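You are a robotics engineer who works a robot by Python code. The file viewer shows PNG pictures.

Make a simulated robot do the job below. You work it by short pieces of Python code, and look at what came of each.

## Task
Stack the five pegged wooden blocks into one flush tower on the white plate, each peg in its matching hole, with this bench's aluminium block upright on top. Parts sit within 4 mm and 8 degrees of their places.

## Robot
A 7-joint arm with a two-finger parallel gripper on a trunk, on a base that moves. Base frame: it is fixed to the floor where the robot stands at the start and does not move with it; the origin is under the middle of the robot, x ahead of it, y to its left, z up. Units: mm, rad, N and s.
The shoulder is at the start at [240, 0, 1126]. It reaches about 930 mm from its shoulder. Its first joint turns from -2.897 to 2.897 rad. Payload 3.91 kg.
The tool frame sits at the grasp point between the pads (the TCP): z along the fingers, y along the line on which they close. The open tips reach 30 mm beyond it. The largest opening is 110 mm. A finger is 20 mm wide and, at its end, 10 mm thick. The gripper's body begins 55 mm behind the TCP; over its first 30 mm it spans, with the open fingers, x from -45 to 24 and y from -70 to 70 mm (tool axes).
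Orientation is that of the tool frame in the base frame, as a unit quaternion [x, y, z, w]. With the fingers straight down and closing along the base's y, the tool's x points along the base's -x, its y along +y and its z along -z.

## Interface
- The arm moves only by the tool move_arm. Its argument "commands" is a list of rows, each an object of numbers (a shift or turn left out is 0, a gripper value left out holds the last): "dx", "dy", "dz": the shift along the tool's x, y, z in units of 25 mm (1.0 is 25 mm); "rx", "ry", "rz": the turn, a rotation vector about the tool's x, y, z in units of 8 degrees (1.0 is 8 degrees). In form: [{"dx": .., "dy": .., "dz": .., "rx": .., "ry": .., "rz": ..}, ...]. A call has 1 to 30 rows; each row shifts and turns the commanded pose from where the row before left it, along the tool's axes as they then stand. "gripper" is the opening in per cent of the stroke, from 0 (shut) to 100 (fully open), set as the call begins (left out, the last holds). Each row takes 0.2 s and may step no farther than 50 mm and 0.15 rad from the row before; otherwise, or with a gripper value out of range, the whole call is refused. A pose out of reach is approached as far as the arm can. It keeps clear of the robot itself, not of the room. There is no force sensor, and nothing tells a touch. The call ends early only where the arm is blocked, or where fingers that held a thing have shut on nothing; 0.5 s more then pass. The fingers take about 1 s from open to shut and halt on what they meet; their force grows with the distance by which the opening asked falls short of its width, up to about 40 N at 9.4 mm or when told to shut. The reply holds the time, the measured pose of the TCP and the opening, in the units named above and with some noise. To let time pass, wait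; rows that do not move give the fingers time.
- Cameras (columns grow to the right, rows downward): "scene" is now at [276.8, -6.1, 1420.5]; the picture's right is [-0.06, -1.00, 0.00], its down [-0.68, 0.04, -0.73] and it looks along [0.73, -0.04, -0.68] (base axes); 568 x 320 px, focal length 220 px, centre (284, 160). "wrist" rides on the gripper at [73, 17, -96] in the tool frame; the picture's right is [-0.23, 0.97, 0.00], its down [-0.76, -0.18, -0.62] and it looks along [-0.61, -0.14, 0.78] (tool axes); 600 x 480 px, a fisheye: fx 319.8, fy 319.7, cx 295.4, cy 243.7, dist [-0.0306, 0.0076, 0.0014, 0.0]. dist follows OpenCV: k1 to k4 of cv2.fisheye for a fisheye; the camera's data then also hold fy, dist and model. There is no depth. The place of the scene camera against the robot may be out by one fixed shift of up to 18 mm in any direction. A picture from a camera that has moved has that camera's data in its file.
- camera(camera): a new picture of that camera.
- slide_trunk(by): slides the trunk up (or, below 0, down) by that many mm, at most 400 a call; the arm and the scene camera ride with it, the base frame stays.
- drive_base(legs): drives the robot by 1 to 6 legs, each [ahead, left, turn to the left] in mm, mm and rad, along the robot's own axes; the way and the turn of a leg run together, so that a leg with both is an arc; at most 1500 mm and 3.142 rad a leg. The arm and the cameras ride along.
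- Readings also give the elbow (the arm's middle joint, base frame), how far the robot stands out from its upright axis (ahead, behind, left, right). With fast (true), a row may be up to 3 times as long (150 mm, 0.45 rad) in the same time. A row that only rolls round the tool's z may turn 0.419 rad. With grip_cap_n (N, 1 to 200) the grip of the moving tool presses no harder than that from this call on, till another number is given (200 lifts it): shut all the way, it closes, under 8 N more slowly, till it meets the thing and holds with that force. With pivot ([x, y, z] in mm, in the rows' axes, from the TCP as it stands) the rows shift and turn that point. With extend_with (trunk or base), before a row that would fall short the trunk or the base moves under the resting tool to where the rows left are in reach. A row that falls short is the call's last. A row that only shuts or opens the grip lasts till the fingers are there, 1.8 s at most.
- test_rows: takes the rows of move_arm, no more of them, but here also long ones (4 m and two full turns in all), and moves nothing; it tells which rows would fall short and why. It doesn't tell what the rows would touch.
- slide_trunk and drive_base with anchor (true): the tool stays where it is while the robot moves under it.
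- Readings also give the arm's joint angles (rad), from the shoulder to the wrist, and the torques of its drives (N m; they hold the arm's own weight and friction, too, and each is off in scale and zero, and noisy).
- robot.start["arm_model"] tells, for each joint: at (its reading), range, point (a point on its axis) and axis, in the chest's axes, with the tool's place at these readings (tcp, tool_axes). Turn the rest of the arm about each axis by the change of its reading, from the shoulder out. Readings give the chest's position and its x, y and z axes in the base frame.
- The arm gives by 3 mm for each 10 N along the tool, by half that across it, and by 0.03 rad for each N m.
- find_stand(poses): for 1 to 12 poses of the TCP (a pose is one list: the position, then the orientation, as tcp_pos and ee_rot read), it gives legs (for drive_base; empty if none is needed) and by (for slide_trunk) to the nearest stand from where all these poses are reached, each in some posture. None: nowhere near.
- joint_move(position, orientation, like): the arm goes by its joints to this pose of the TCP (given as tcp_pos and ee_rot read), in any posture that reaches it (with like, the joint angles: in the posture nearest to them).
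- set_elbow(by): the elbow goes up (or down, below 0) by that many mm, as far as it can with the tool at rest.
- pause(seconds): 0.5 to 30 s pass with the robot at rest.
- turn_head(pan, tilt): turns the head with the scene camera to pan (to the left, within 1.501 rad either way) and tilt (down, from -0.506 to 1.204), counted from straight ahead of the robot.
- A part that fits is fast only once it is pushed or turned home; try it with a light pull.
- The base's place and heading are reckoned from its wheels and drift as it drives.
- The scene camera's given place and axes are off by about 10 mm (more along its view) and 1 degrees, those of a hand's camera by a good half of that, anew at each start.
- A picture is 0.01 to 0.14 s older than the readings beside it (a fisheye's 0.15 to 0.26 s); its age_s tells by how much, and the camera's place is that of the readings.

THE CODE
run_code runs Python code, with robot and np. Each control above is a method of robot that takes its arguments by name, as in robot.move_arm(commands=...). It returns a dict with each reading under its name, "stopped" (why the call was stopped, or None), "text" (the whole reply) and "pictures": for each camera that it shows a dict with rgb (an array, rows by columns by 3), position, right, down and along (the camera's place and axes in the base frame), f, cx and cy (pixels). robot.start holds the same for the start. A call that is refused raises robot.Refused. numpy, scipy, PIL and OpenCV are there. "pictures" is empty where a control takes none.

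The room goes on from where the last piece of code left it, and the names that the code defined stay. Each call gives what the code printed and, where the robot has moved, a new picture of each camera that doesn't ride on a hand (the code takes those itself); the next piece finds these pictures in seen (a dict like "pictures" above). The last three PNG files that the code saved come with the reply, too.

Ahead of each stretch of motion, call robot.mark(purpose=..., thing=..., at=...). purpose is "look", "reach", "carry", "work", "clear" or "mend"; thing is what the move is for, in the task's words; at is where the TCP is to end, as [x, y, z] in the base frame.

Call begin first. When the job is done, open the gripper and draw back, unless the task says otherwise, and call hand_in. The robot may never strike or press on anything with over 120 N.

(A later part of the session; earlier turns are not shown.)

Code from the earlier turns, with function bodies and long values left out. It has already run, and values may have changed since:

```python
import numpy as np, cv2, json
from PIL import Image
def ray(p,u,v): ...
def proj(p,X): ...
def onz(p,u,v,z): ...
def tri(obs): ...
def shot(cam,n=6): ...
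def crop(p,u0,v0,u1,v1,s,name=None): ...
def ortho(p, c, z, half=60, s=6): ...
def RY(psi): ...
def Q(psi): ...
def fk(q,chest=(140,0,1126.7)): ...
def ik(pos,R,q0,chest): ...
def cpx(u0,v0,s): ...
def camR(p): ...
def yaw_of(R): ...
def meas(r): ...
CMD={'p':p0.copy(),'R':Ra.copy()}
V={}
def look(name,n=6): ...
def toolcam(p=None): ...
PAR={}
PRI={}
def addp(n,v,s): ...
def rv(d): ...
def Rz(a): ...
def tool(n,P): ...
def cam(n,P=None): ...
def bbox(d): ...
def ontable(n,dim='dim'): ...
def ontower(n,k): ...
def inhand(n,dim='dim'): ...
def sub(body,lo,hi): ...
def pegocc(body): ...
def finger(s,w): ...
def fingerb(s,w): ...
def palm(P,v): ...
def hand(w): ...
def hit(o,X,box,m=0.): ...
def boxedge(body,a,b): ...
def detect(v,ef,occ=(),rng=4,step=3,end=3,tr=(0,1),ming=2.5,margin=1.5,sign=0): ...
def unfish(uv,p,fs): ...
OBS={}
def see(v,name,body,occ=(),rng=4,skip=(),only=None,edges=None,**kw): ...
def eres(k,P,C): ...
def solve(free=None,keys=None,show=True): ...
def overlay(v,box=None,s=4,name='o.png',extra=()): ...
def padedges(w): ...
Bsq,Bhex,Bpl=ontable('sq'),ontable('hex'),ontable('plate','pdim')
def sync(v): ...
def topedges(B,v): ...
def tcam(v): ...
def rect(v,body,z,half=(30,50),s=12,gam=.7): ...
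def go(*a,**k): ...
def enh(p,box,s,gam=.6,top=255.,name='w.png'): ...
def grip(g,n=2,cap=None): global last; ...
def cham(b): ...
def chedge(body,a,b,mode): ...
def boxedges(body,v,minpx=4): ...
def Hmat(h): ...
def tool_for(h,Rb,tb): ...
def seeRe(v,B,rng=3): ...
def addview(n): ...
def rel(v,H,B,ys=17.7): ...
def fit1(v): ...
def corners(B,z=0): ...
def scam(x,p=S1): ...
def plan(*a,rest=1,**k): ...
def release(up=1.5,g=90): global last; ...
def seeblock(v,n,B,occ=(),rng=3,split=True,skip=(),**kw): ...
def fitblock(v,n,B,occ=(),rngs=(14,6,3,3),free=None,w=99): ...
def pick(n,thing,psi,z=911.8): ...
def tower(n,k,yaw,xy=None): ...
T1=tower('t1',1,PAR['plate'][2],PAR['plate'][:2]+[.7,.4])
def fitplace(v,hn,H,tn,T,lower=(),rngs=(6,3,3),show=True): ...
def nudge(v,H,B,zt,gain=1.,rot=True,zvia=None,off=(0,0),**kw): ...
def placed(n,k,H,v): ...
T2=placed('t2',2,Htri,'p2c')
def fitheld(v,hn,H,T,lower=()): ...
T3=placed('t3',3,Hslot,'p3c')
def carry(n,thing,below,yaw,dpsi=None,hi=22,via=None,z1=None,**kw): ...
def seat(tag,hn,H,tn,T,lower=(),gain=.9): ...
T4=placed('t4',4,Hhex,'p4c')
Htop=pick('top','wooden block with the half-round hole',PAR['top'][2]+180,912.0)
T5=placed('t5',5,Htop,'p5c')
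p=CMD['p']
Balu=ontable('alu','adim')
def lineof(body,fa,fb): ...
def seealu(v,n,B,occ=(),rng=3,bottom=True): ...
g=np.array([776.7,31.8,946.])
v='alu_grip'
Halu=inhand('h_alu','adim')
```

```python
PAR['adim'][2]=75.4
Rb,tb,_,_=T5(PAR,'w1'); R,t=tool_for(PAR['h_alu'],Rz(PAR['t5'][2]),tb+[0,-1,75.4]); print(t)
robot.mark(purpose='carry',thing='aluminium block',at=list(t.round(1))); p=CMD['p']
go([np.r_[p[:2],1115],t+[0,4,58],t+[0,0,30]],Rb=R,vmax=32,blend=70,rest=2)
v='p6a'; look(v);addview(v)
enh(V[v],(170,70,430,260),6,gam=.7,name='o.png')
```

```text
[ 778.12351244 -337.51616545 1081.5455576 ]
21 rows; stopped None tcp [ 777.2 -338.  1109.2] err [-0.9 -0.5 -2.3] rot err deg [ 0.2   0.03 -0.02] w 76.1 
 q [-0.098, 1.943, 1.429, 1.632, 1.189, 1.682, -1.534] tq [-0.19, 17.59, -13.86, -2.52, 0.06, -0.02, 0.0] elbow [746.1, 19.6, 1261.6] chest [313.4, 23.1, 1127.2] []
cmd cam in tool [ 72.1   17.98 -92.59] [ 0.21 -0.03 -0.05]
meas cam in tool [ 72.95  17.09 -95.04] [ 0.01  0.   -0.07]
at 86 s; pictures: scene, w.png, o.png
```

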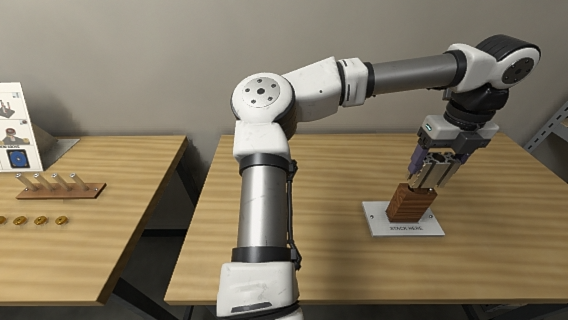

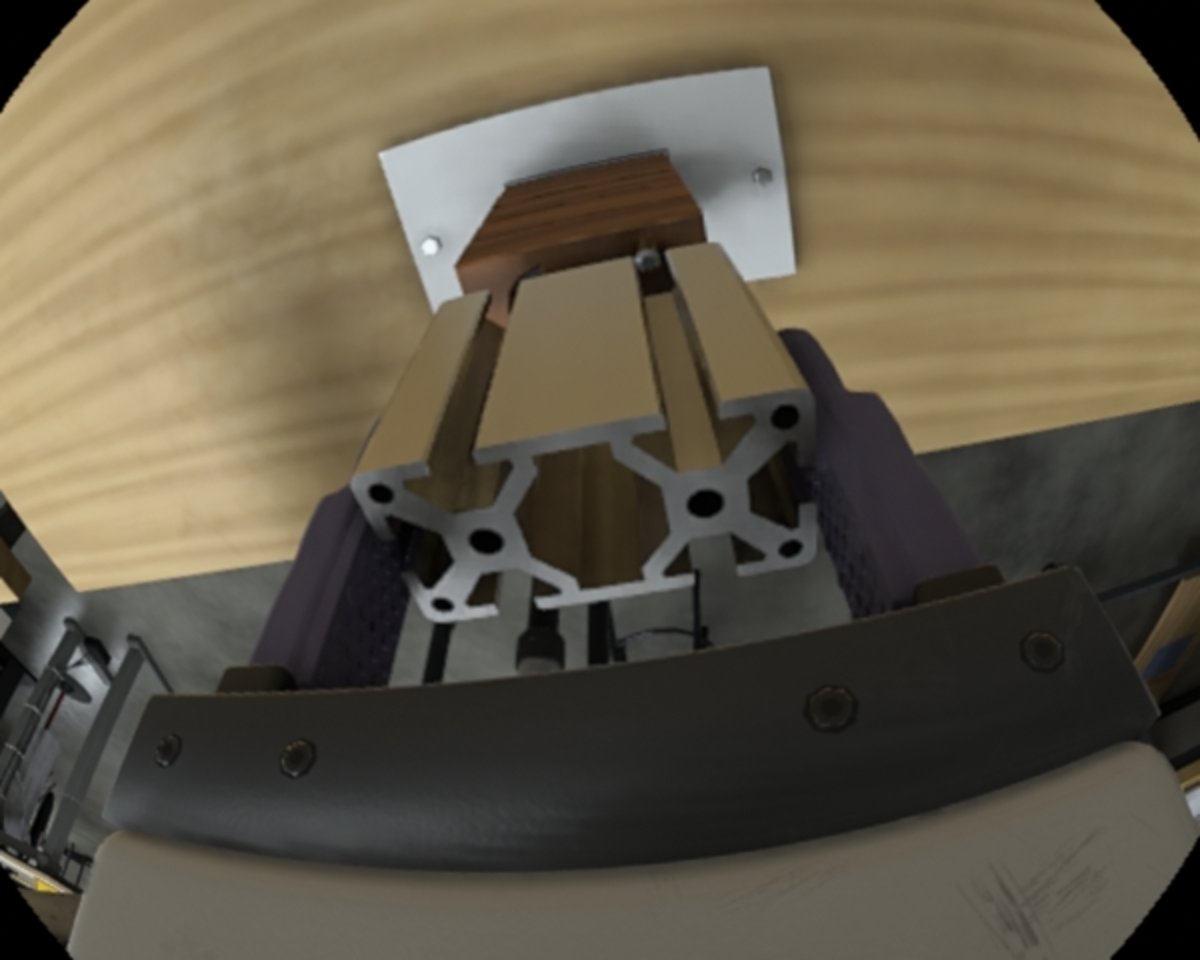

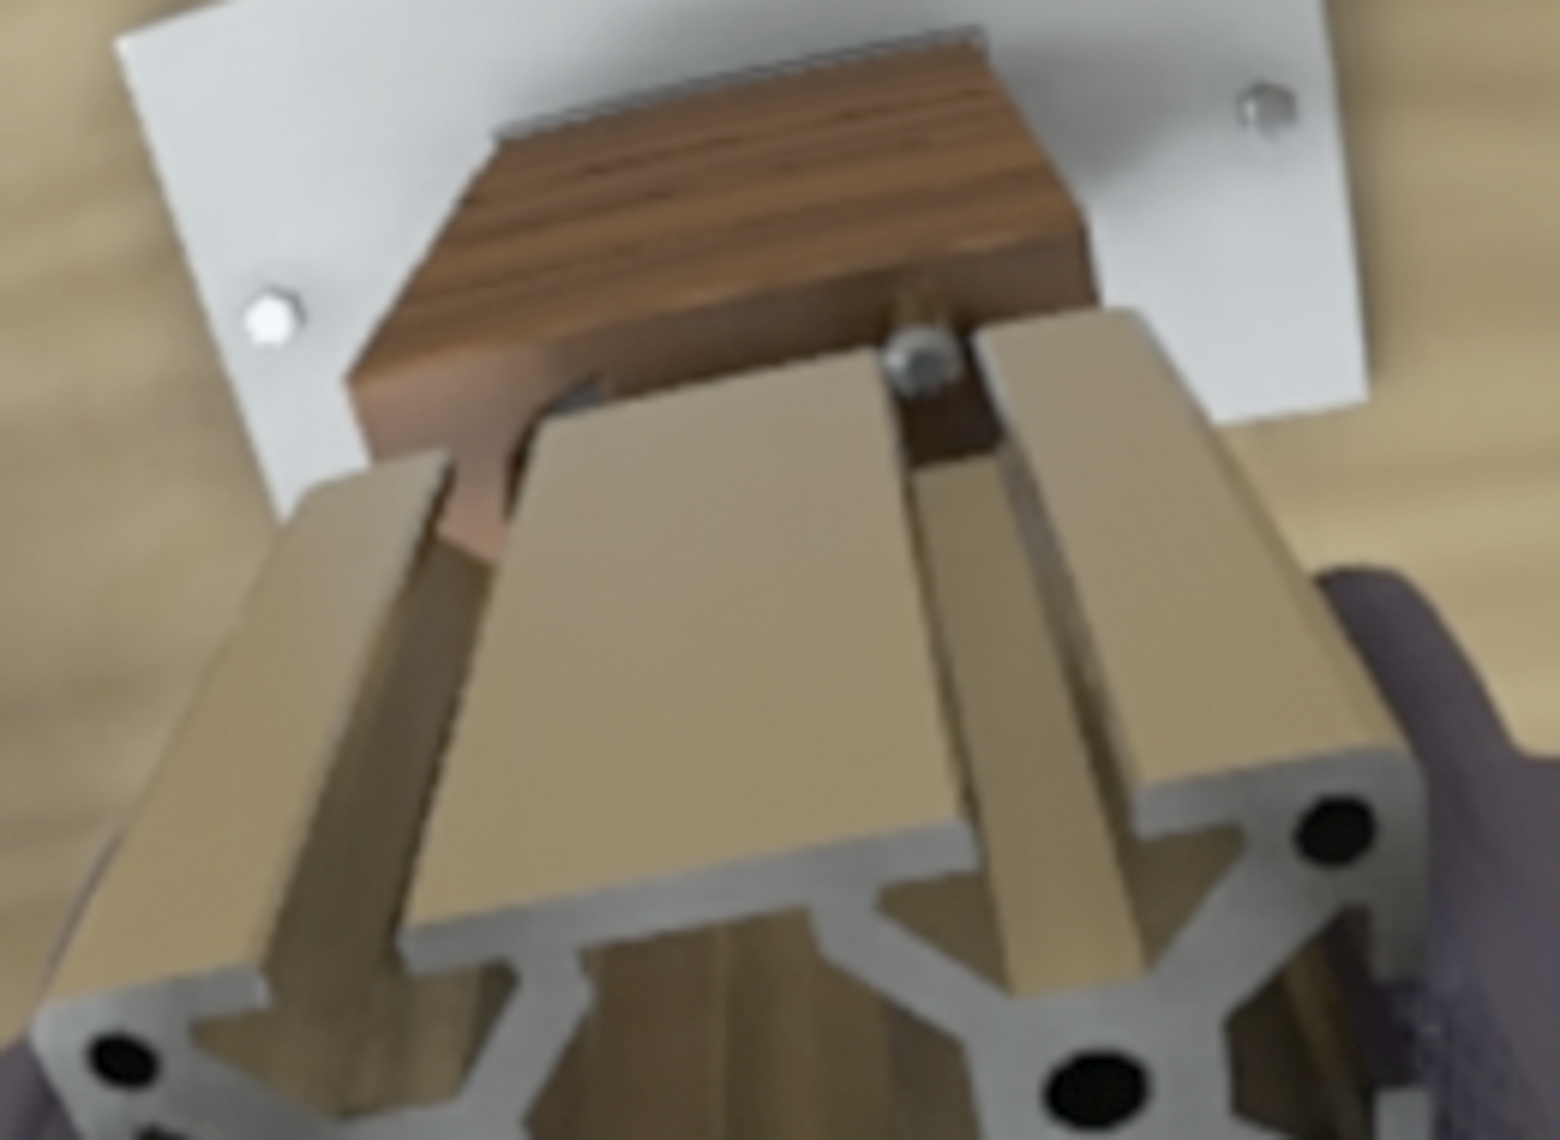

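```python
PRI['adim']=(np.array([37.8,75.6,75.5]),np.array([.3,.2,.5]))
def fitalu(v,full=False,tower=True):
    PRI['h_alu']=(PAR['h_alu'].copy(),np.array([1,.5,1,.3,.3,1]))
    for i,rng in enumerate((5,3,3)):
        seealu(v,'h',Halu,rng=3); occ=[Halu]+hand(76)
        for k in [k for k in OBS if k[0]==v and (k[2].startswith('end') or k[2]=='slot-1_-1')]: del OBS[k]
        if tower: seeblock(v,'T',T5,occ,min(rng,4),skip=['-*-','+*-'])
        see(v,'plate',Bpl,occ+[T1,T2,T3,T4,T5],rng,edges=topedges(Bpl,v))
        fr=['h_alu','v_'+v]+(['t5'] if tower else [])+(['adim','ageo'] if full else [])
        solve(fr,[k for k in OBS if k[0]==v],show=fr if i==2 else False)
    rel(v,Halu,Bpl); return rel(v,Halu,T5)
fitalu('p6a',True)
def circ(B,c,r,z): 
    a=np.linspace(0,2*np.pi,13); return [lineof(B,lambda P,i=i:[c[0]+r*np.cos(a[i]),c[1]+r*np.sin(a[i]),z],lambda P,i=i:[c[0]+r*np.cos(a[i+1]),c[1]+r*np.sin(a[i+1]),z]) for i in range(12)]
pins=lambda B:sum([circ(B,c,2,19)+circ(B,c,3.5,0) for c in[(11.3,-18.9),(-11.3,-18.9),(0,-30.2)]],[])
overlay('p6a',(190,65,420,245),7,extra=circ(T5,(11.3,-18.9),2,19)+[lineof(Halu,lambda P:[7.3,-22.6,-P['adim'][2]],lambda P:[7.3,-15.2,-P['adim'][2]])])
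overlay('p5a',(300,160,420,290),8,'o2.png',extra=pins(Htop))
```

```text
median |res| px 0.088 n 508 >1px 20
  h_alu [  1.17   0.01  -9.53  -0.09  -0.16 179.76] +- [0.29 0.07 0.34 0.08 0.09 0.07]
  v_p6a [-0.3   0.53  0.39  0.03  0.01 -0.03] +- [0.41 0.44 0.22 0.1  0.1  0.07]
  t5 [ 778.71 -336.78   -3.08] +- [0.26 0.28 0.18]
  adim [37.6  75.6  76.28] +- [0.18 0.2  0.4 ]
  ageo [18.73 32.89 13.99  4.16  7.3 ] +- [0.08 0.14 0.08 0.06 0.5 ]
p6a bottom centre in the lower part frame [ -1.03   0.18 151.04] turn deg [0.23 0.18 0.29]
p6a bottom centre in the lower part frame [-0.81 -0.86 26.34] turn deg [0.24 0.17 0.02]
at 86 s; pictures: o.png, o2.png
```

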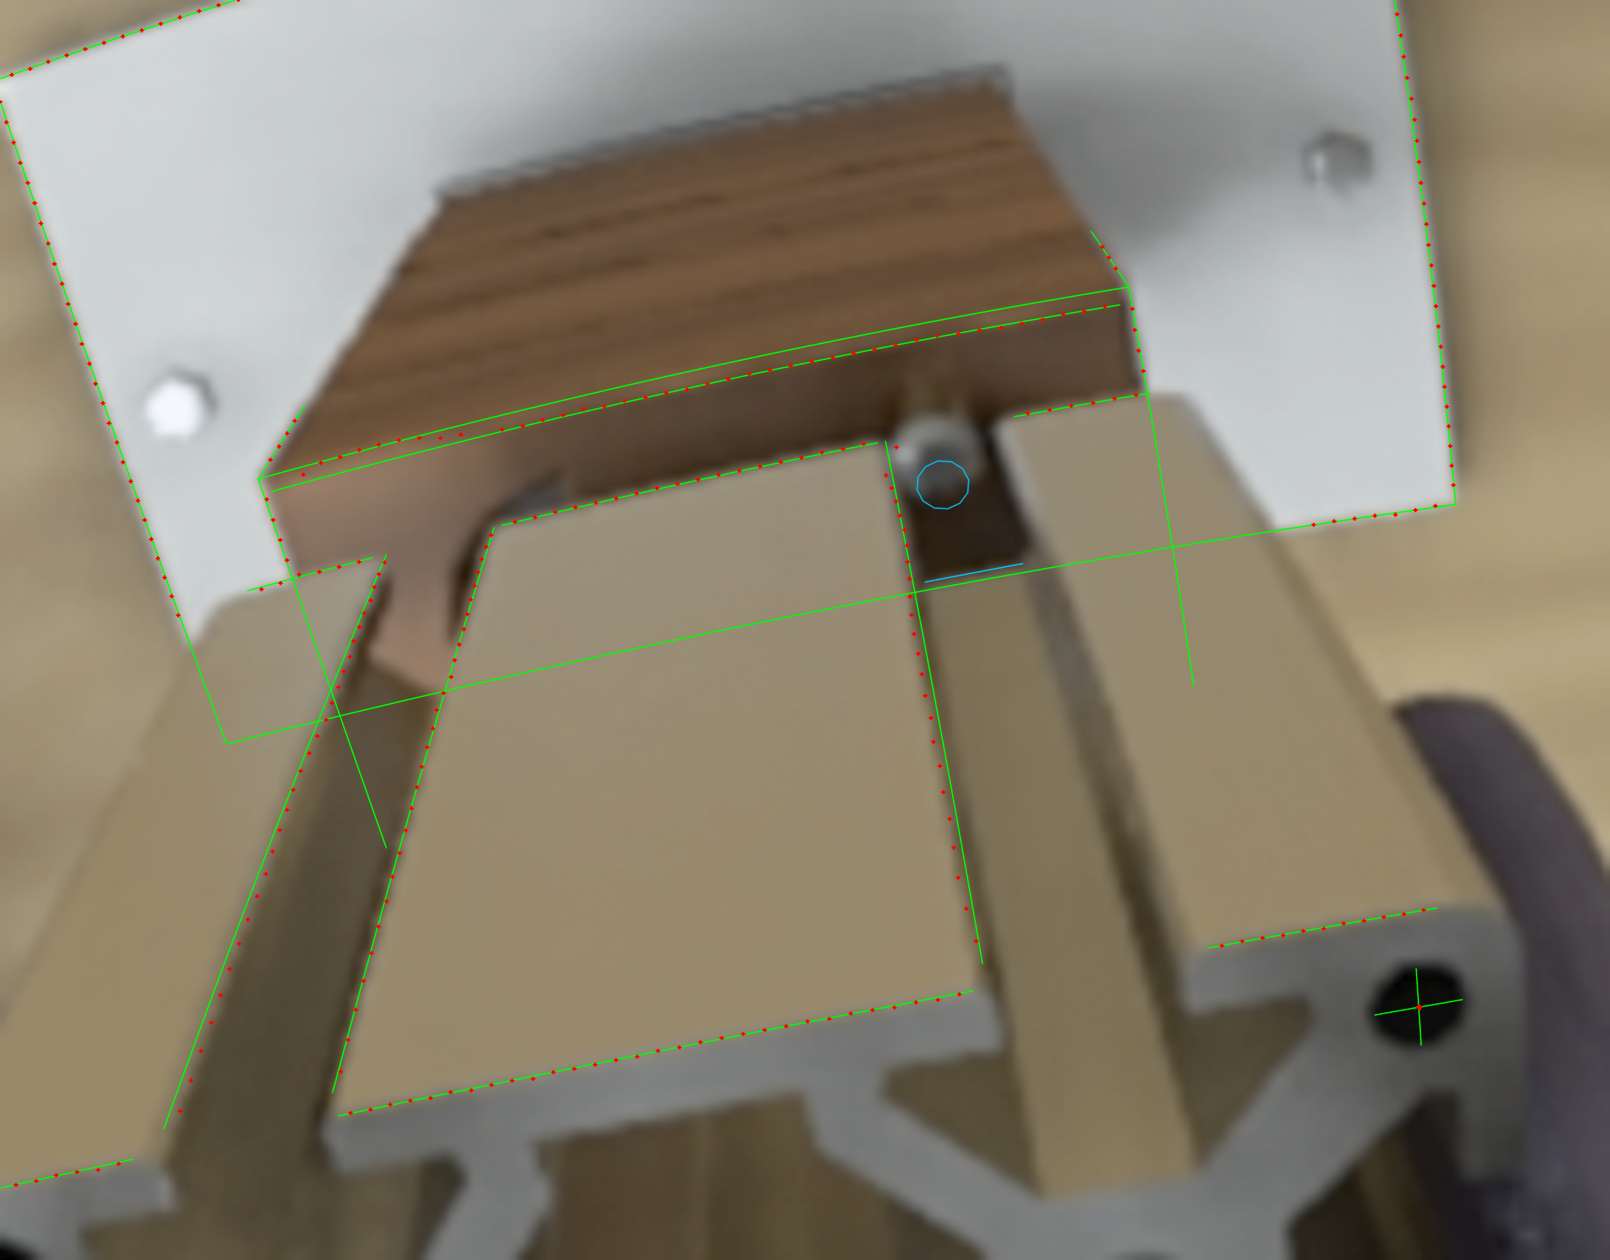

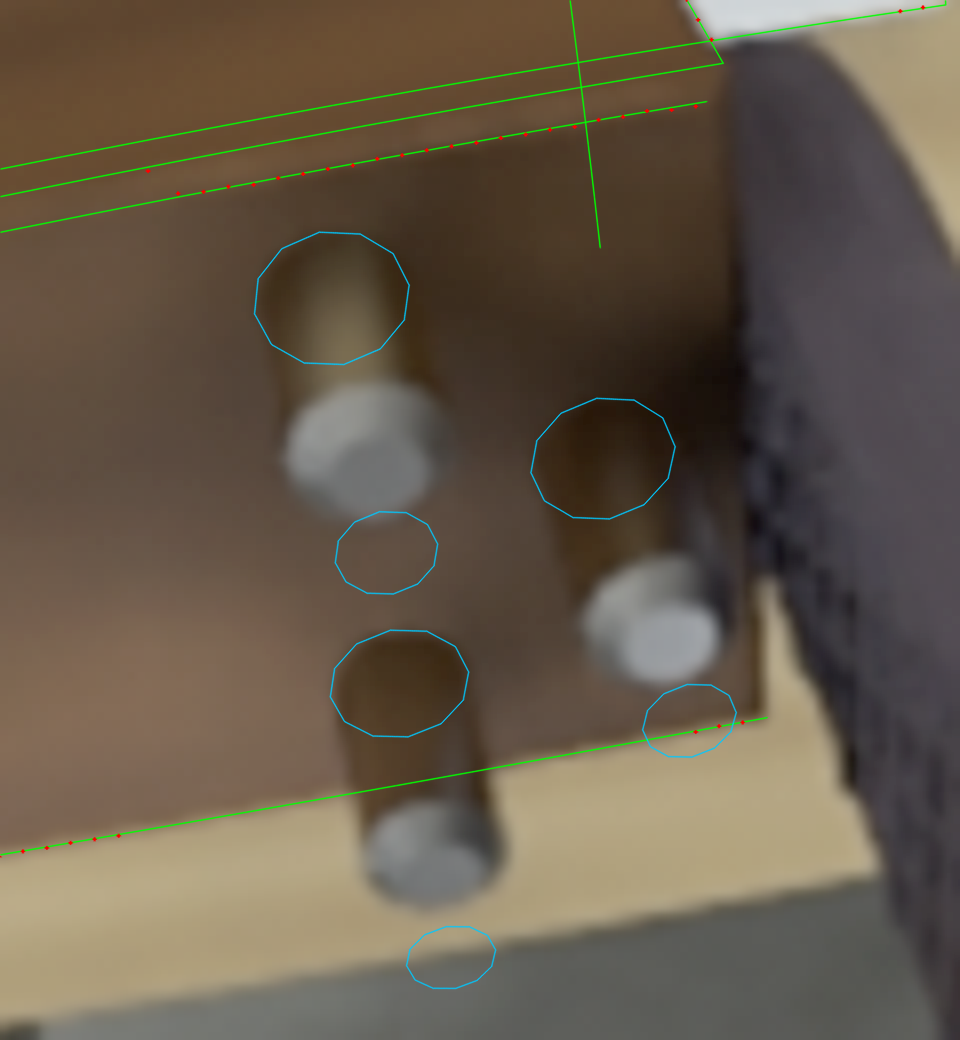

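```python
nudge('p6a',Halu,T5,15.5,gain=.85,vmax=6)
v='p6b'; look(v);addview(v); fitalu(v)
overlay(v,(190,65,420,245),7,extra=circ(T5,(11.3,-18.9),2,14))
```

```text
p6a bottom centre in the lower part frame [-0.81 -0.86 26.34] turn deg [0.24 0.17 0.02]
3 rows; stopped None tcp [ 778.3 -336.7 1098.3] err [-0.4 -0.1 -2.4] rot err deg [-0.15  0.41  0.11] w 76.1 
 q [-0.108, 1.929, 1.438, 1.649, 1.201, 1.662, -1.538] tq [0.49, 17.77, -13.12, -2.42, 0.11, -0.04, -0.07] elbow [752.2, 22.0, 1256.5] chest [313.5, 23.2, 1127.2] []
cmd cam in tool [ 73.66  17.66 -93.58] [-0.1  -0.29 -0.12]
meas cam in tool [ 73.34  17.96 -96.44] [ 0.08  0.1  -0.01]
median |res| px 0.129 n 503 >1px 18
  h_alu [  1.16   0.01  -9.52  -0.06  -0.16 179.77] +- [0.04 0.03 0.05 0.07 0.04 0.06]
  v_p6b [-0.1   1.33  0.72  0.07  0.08 -0.05] +- [0.4  0.44 0.27 0.1  0.1  0.08]
  t5 [ 777.99 -336.43   -4.16] +- [0.27 0.3  0.29]
p6b bottom centre in the lower part frame [  0.52   1.09 141.75] turn deg [-0.26  0.35  0.33]
p6b bottom centre in the lower part frame [ 1.5  -0.25 17.05] turn deg [-0.27  0.35  1.14]
at 87 s; pictures: scene, w.png, o.png
```

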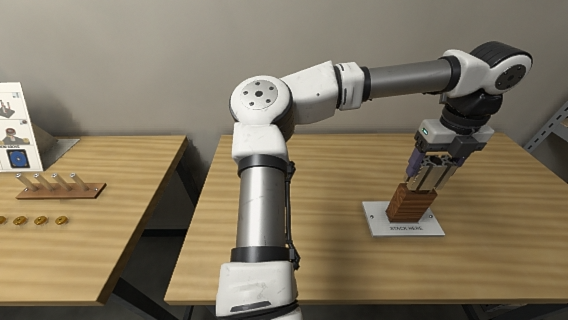

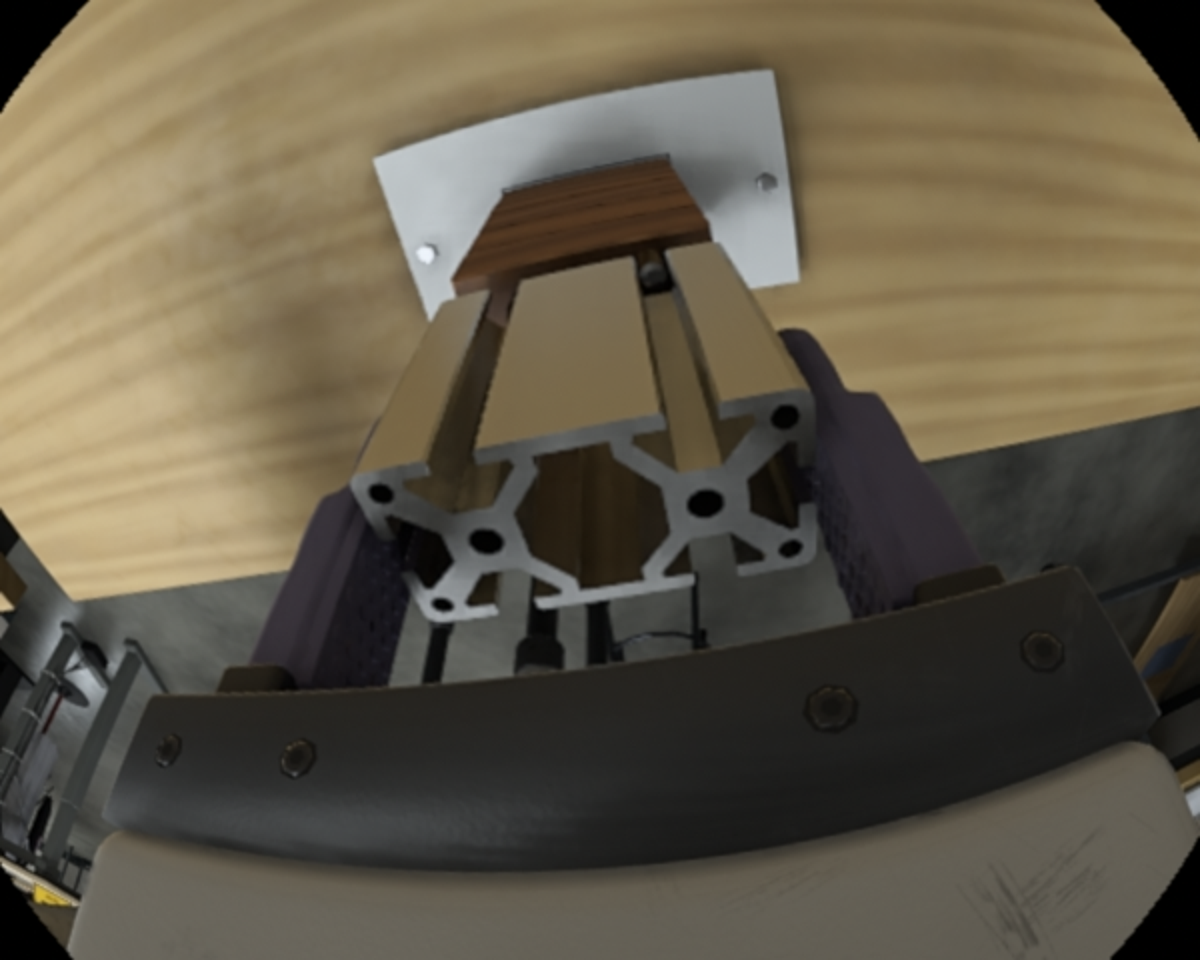

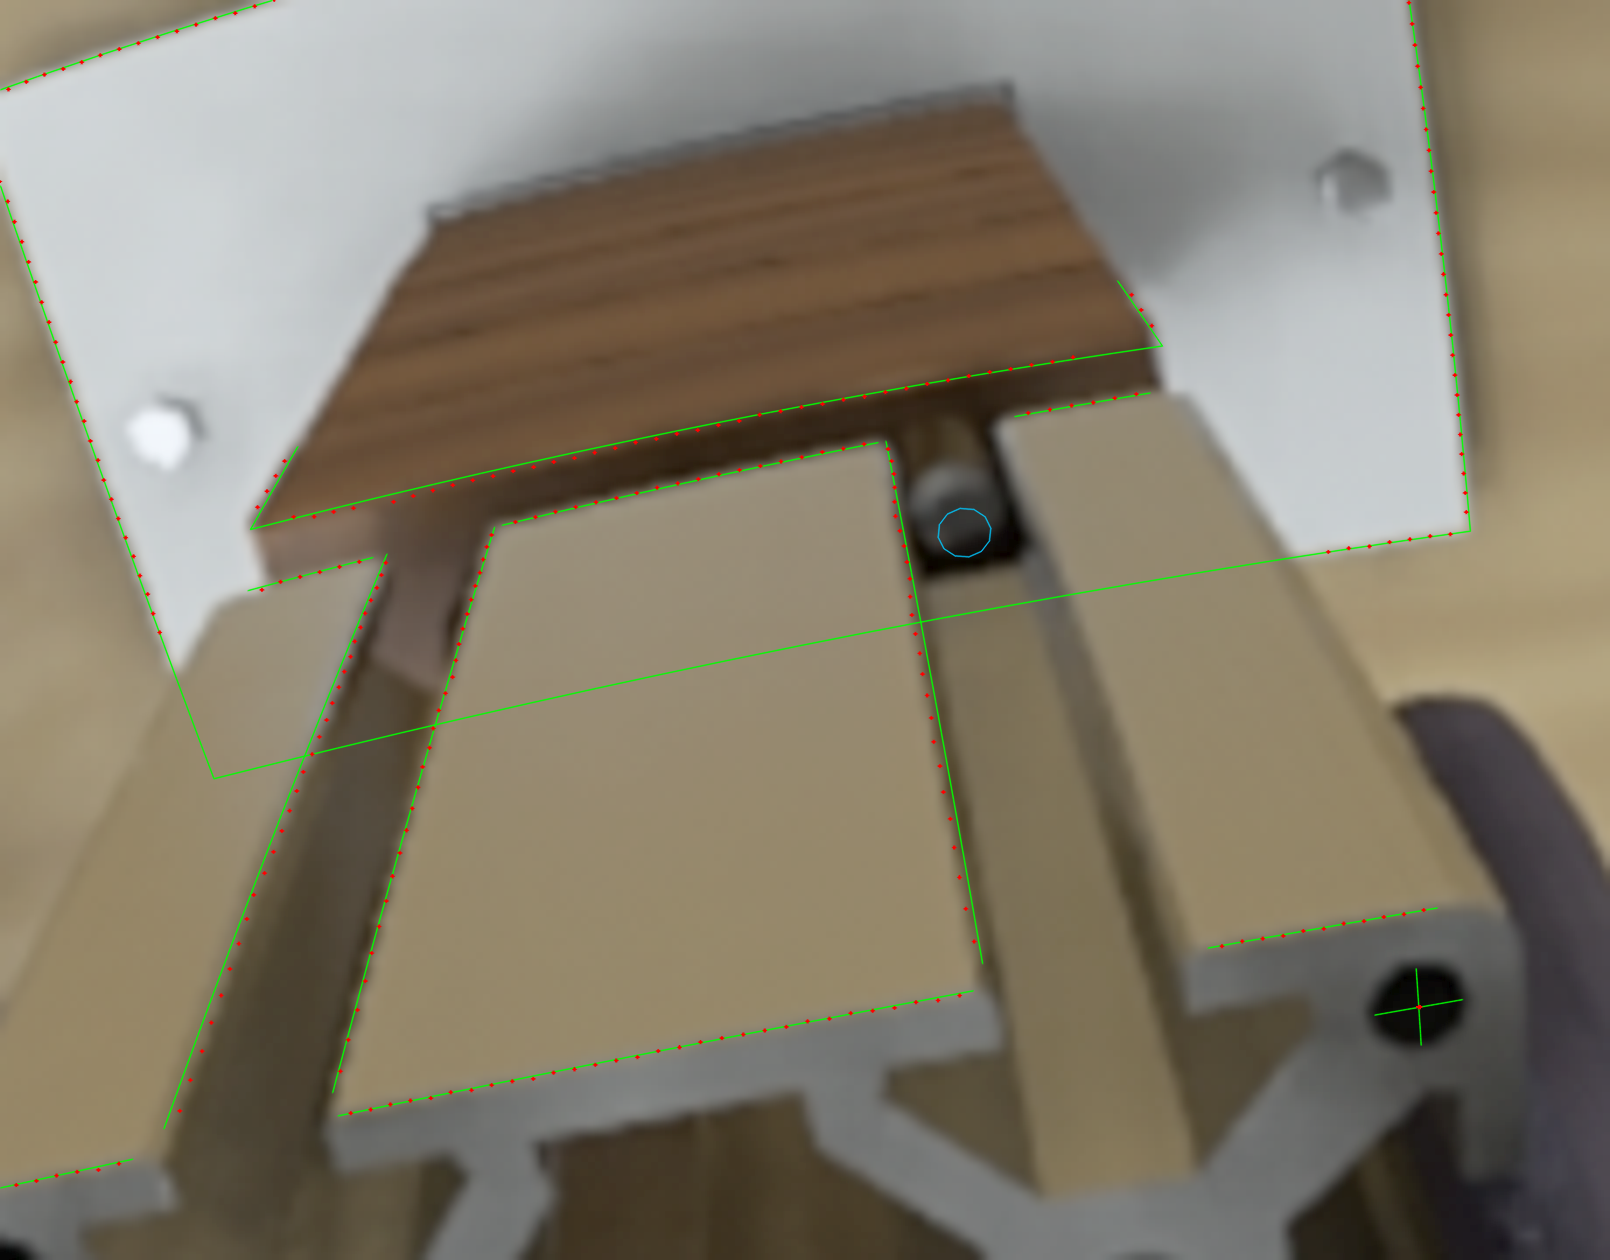

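```python
PAR['t5']=np.array([778.8,-336.65,-3.08]); o,M=fitalu('p6b',tower=False)
assert np.hypot(*o[:2])<1.2
nudge('p6b',Halu,T5,8.5,gain=.6,vmax=4)
v='p6c'; look(v);addview(v); o,M=fitalu(v,tower=False)
if o[2]<10.5:
    nudge(v,Halu,T5,-1.0,gain=.4,rot=False,vmax=4,rest=2)
    v='p6d'; look(v);addview(v); o,M=fitalu(v,tower=False)
overlay(v,(190,65,420,245),7,extra=circ(T5,(11.3,-18.9),2,14))
```

```text
median |res| px 0.147 n 503 >1px 18
  h_alu [  1.16   0.01  -9.52  -0.06  -0.16 179.77] +- [0.04 0.03 0.05 0.07 0.04 0.06]
  v_p6b [ 0.88  1.1   0.6   0.12  0.32 -0.04] +- [0.18 0.2  0.27 0.06 0.06 0.07]
p6b bottom centre in the lower part frame [  1.23   0.96 141.63] turn deg [-0.23  0.6   0.34]
p6b bottom centre in the lower part frame [ 1.39 -0.24 16.93] turn deg [-0.23  0.6   0.07]
Traceback (most recent call last):
  File "code52", line 3, in <module>
    assert np.hypot(*o[:2])<1.2
           ^^^^^^^^^^^^^^^^^^^^
AssertionError
at 87 s; pictures: none, as the robot has not moved
```

```python
for k in [k for k in OBS if k[:2]==('p6b','T')]: del OBS[k]
o,M=fitalu('p6b',tower=False)
assert np.hypot(*o[:2])<1.2
nudge('p6b',Halu,T5,8.5,gain=.6,vmax=4)
v='p6c'; look(v);addview(v); o,M=fitalu(v,tower=False)
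if o[2]<10.5:
    nudge(v,Halu,T5,-1.0,gain=.4,rot=False,vmax=4,rest=2)
    v='p6d'; look(v);addview(v); o,M=fitalu(v,tower=False)
overlay(v,(190,65,420,245),7,extra=circ(T5,(11.3,-18.9),2,14))
```

```text
median |res| px 0.109 n 458 >1px 17
  h_alu [  1.16   0.01  -9.52  -0.06  -0.16 179.77] +- [0.04 0.03 0.05 0.07 0.04 0.06]
  v_p6b [-0.28  1.28  1.09  0.08  0.01 -0.04] +- [0.4  0.44 0.27 0.1  0.11 0.07]
p6b bottom centre in the lower part frame [  0.43   1.04 142.13] turn deg [-0.25  0.29  0.34]
p6b bottom centre in the lower part frame [ 0.58 -0.15 17.43] turn deg [-0.25  0.29  0.07]
p6b bottom centre in the lower part frame [ 0.58 -0.15 17.43] turn deg [-0.25  0.29  0.07]
5 rows; stopped None tcp [ 778.2 -335.9 1091.1] err [ 0.1  0.7 -0.7] rot err deg [-0.09 -0.22  0.04] w 76.1 
 q [-0.113, 1.922, 1.447, 1.669, 1.215, 1.646, -1.546] tq [0.43, 17.18, -13.4, -2.81, 0.09, -0.13, 0.06] elbow [750.7, 21.4, 1254.4] chest [313.5, 23.1, 1127.1] []
cmd cam in tool [ 72.81  15.16 -95.54] [-0.2  -0.03 -0.1 ]
meas cam in tool [ 73.15  16.07 -95.91] [-0.13 -0.25 -0.06]
median |res| px 0.099 n 462 >1px 19
  h_alu [  1.17   0.01  -9.54  -0.09  -0.13 179.76] +- [0.04 0.03 0.05 0.07 0.04 0.06]
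  v_p6c [-0.45 -0.54  0.09 -0.02  0.   -0.01] +- [0.39 0.43 0.26 0.1  0.11 0.07]
p6c bottom centre in the lower part frame [ -0.02   1.46 133.81] turn deg [-0.27 -0.2   0.3 ]
p6c bottom centre in the lower part frame [0.13 0.27 9.11] turn deg [-0.27 -0.2   0.03]
p6c bottom centre in the lower part frame [0.13 0.27 9.11] turn deg [-0.27 -0.2   0.03]
6 rows; stopped None tcp [ 777.6 -335.6 1082.5] err [-0.5  1.1  0.8] rot err deg [0.15 0.23 0.04] w 76.1 
 q [-0.112, 1.911, 1.461, 1.674, 1.222, 1.639, -1.546] tq [-0.08, 15.55, -10.22, -2.42, 0.34, 0.0, 0.04] elbow [756.8, 23.4, 1252.8] chest [313.1, 23.2, 1127.3] []
cmd cam in tool [ 72.13  16.39 -95.55] [ 0.03 -0.26 -0.1 ]
meas cam in tool [ 72.25  17.32 -95.06] [-0.12 -0.02 -0.07]
median |res| px 0.087 n 465 >1px 18
  h_alu [  1.15   0.01  -9.51  -0.13  -0.19 179.73] +- [0.04 0.03 0.05 0.07 0.04 0.06]
  v_p6d [ 0.95  0.06  0.43 -0.01 -0.04 -0.03] +- [0.37 0.41 0.25 0.11 0.11 0.07]
p6d bottom centre in the lower part frame [ -0.12   1.51 124.37] turn deg [0.01 0.06 0.25]
p6d bottom centre in the lower part frame [ 0.03  0.32 -0.32] turn deg [ 0.01  0.06 -0.02]
at 90 s; pictures: scene, w.png, o.png
```

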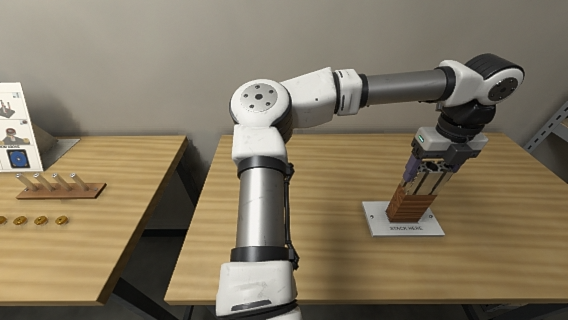

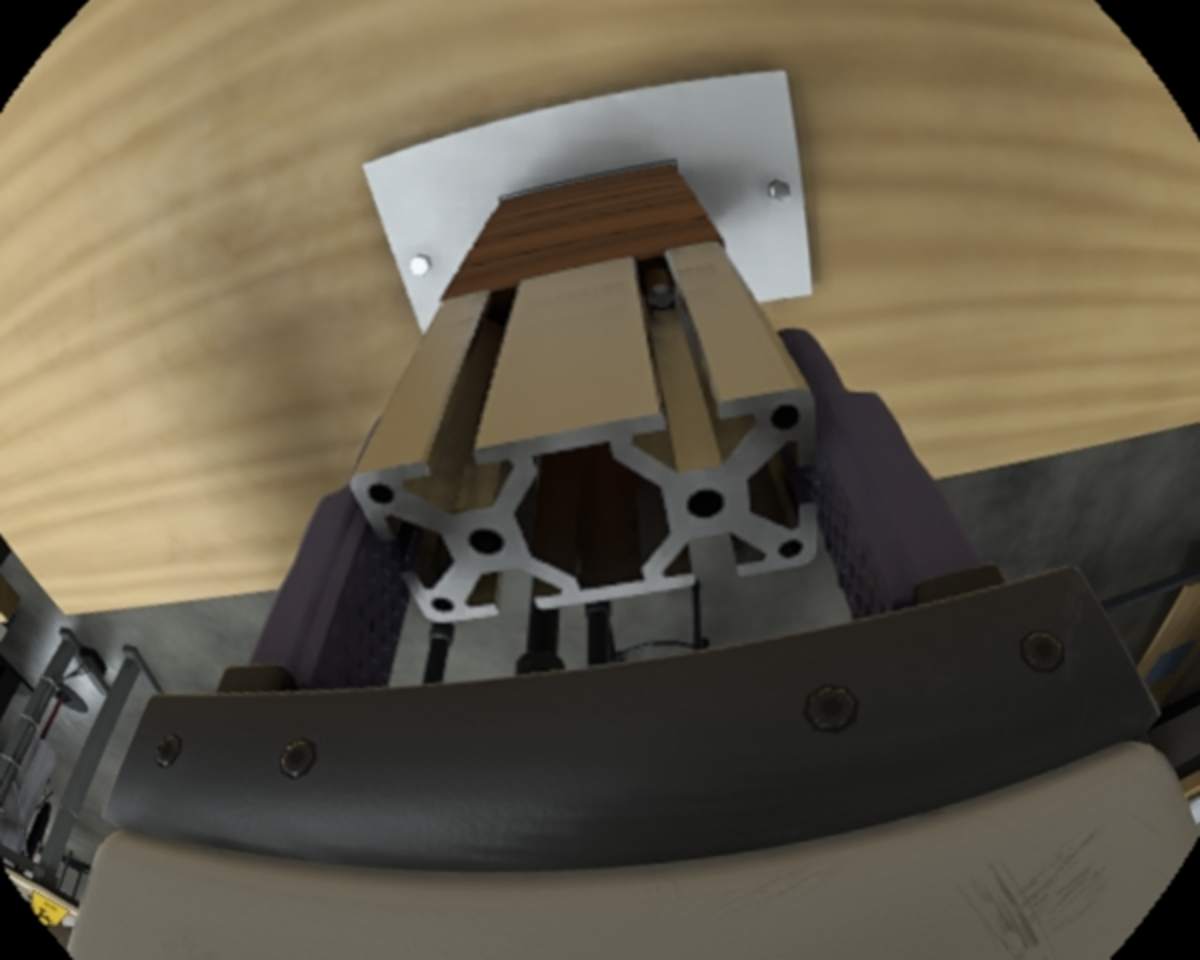

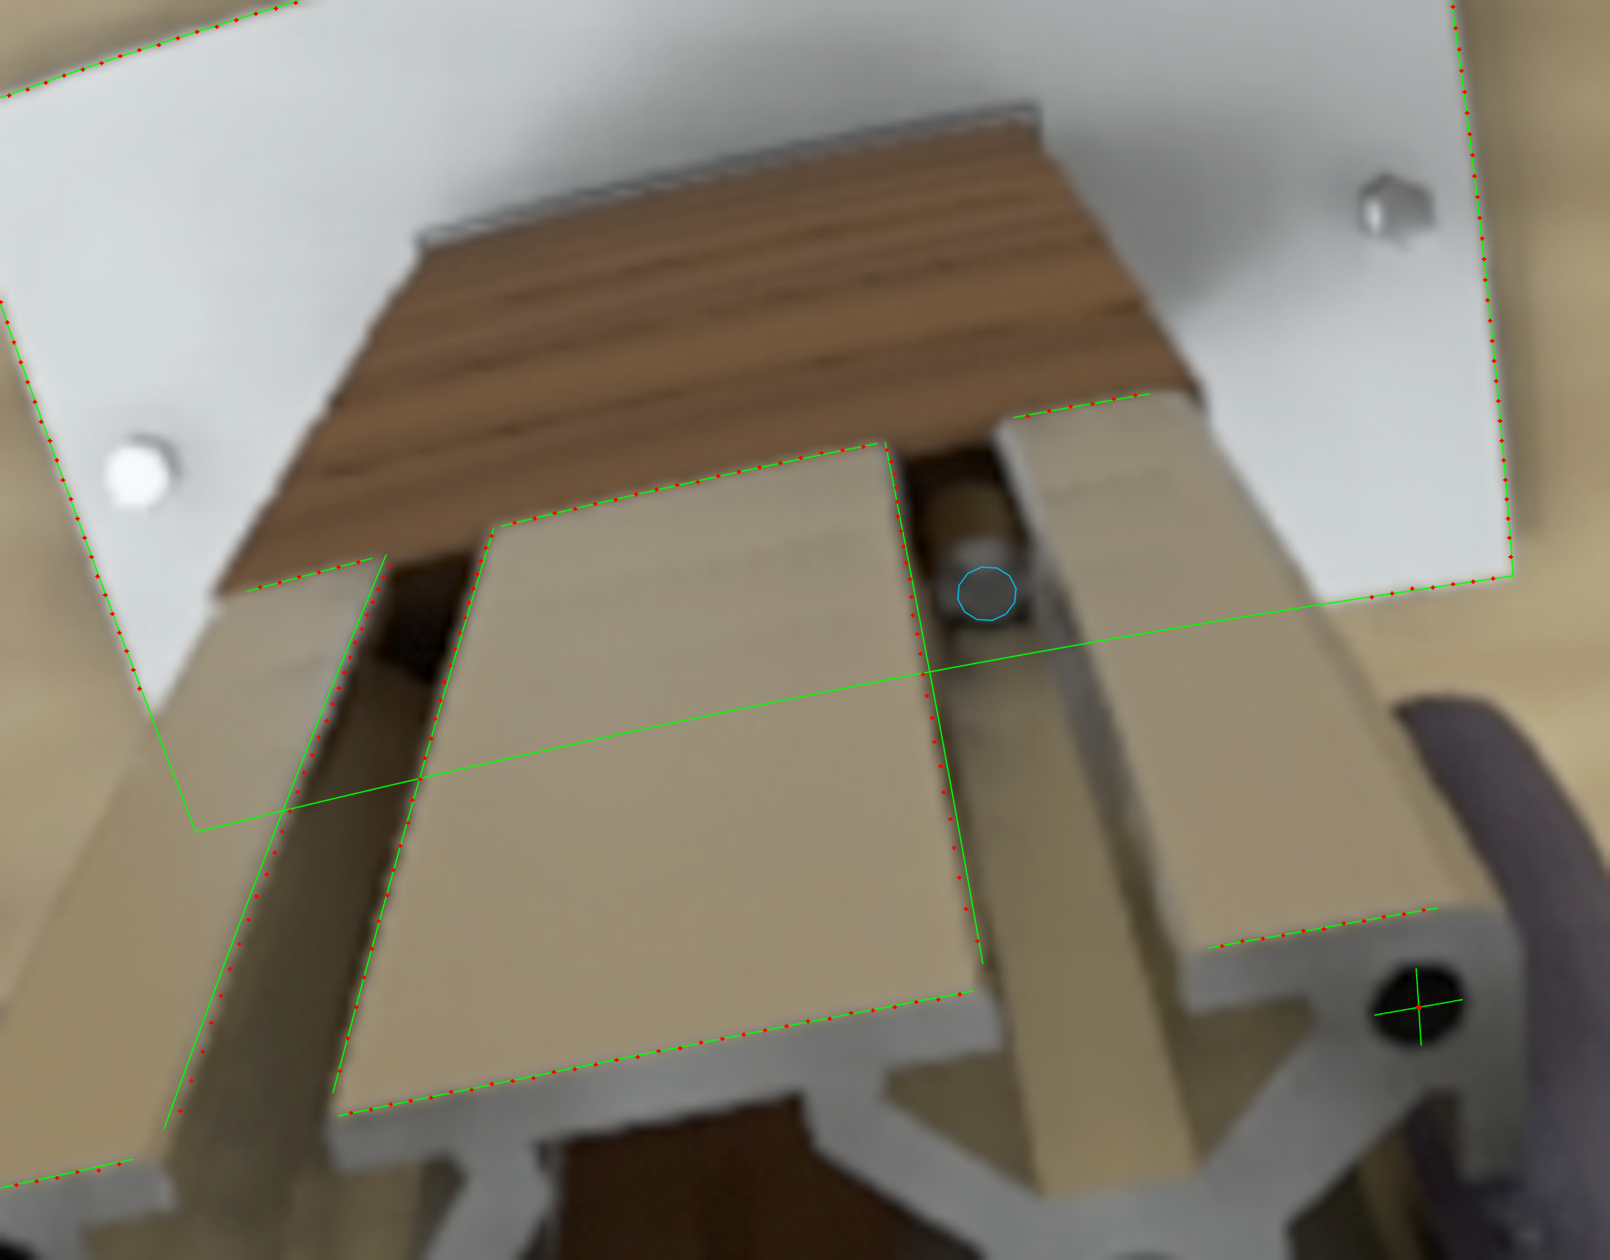

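```python
p=CMD['p'].copy(); end=p+[0,0,135]
robot.mark(purpose='clear',thing='aluminium block',at=list(end.round(1)))
release(1.0,100)
go([end],vmax=30,rest=2)
v='end'; look(v);addview(v)
R,t,_,_=Halu(PAR,'p6d'); addp('afin',np.r_[t,0,0,-3.1],[5,5,5,3,3,3])
Bfin=lambda P,v:(rv([P['afin'][3],P['afin'][4],0])@Rz(P['afin'][5]),P['afin'][:3],*bbox(P['adim']))
for rng in(4,2.5):
    seealu(v,'a',Bfin,rng=2.5); OBS.pop((v,'a','slot-1_-1'),None); see(v,'plate',Bpl,[Bfin,T1,T2,T3,T4,T5]+hand(110),rng,edges=topedges(Bpl,v))
    solve(['afin','v_end'],[k for k in OBS if k[0]==v],show=False)
rel(v,Bfin,Bpl); rel(v,Bfin,T5)
for n in('t1','t2','t3','t4','t5'): print(n,(PAR[n][:2]-PAR['plate'][:2]).round(1),round((PAR[n][2]-PAR['plate'][2]+90)%180-90,1))
Sx=shot('scene',8); enh(Sx,(345,125,485,250),8,gam=.9,name='s.png')
```

```text
release None 110.0 [778.6, -336.3, 1082.1] 90.5
9 rows; stopped None tcp [ 779.1 -334.3 1217. ] err [1.  2.4 0.3] rot err deg [0.15 0.23 0.04] w 110.0 
 q [-0.059, 2.082, 1.335, 1.433, 1.079, 1.84, -1.457] tq [0.31, 17.18, -10.67, -2.91, 0.1, -0.03, -0.07] elbow [726.2, 6.3, 1310.1] chest [313.4, 23.2, 1127.2] []
cmd cam in tool [ 72.69  15.66 -94.95] [ 0.05 -0.26 -0.18]
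meas cam in tool [ 71.38  17.96 -94.96] [-0.09 -0.02 -0.14]
end bottom centre in the lower part frame [  0.02   1.48 125.31] turn deg [-0.01 -0.02  0.42]
end bottom centre in the lower part frame [0.17 0.29 0.61] turn deg [-0.01 -0.02  0.15]
t1 [0. 0.] -0.2
t2 [0.2 0.4] 0.0
t3 [0.1 1. ] -0.0
t4 [0.  0.6] 0.1
t5 [-0.1  1.2] 0.3
at 92 s; pictures: scene, w.png, s.png
```

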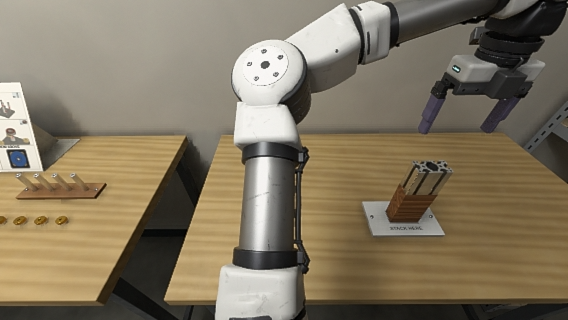

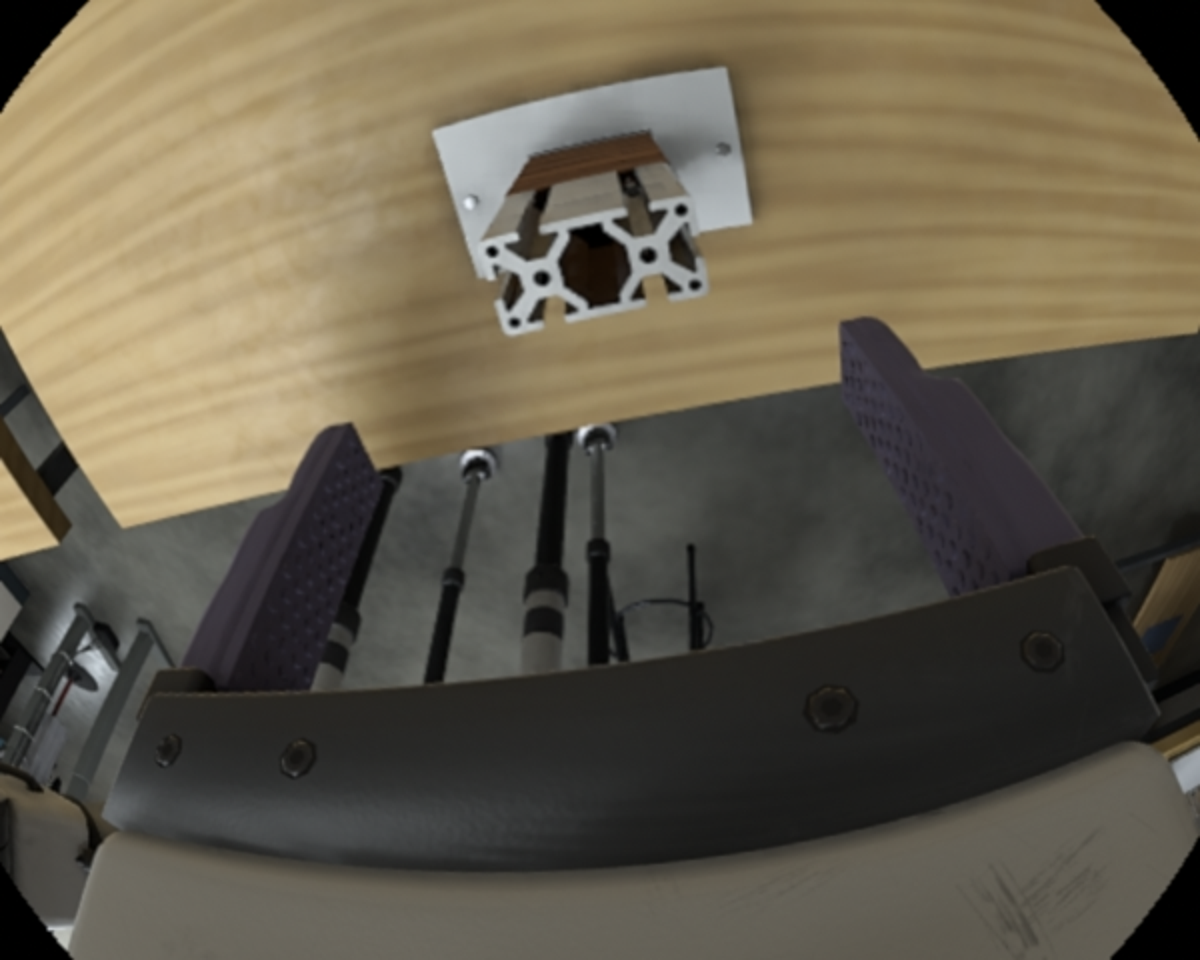

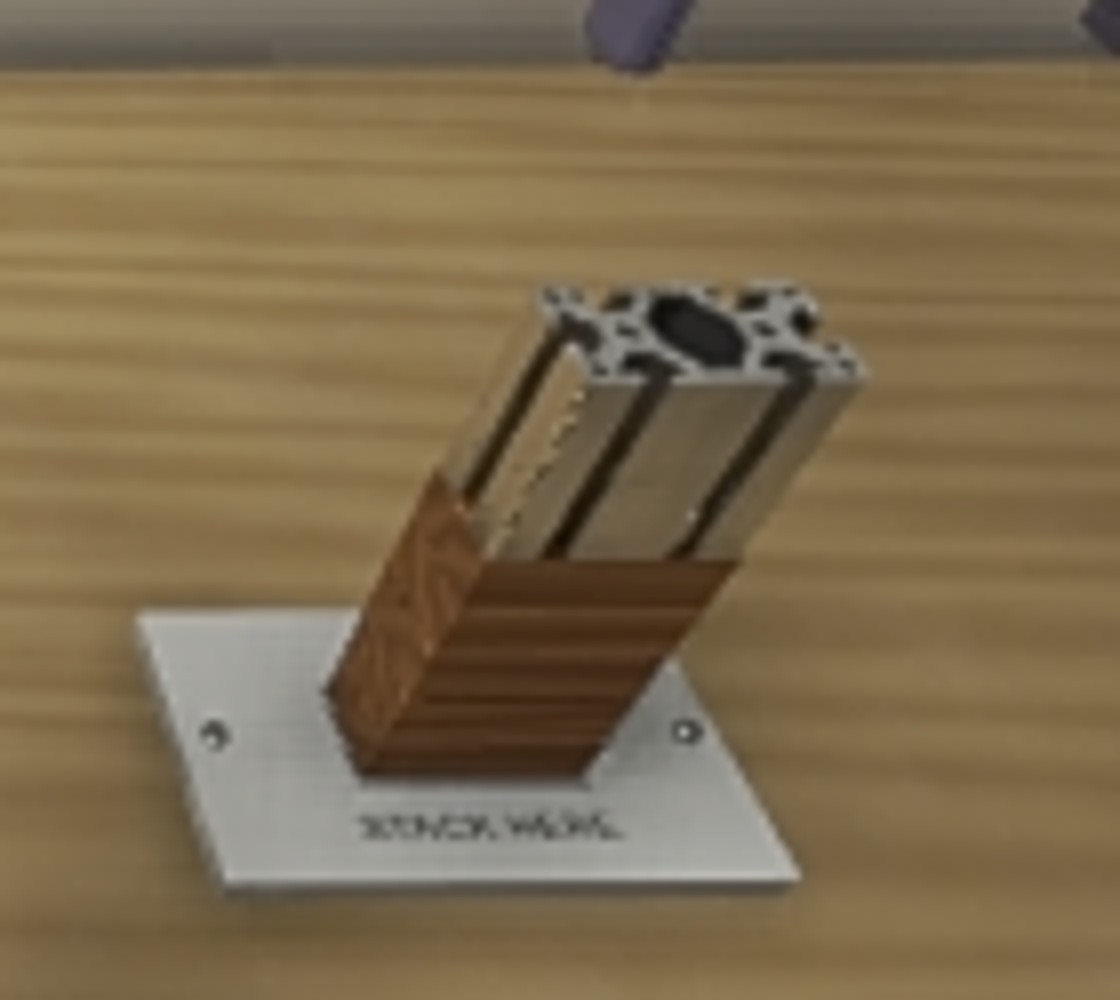

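Request:
hand_in()

```text
Handed in.
```

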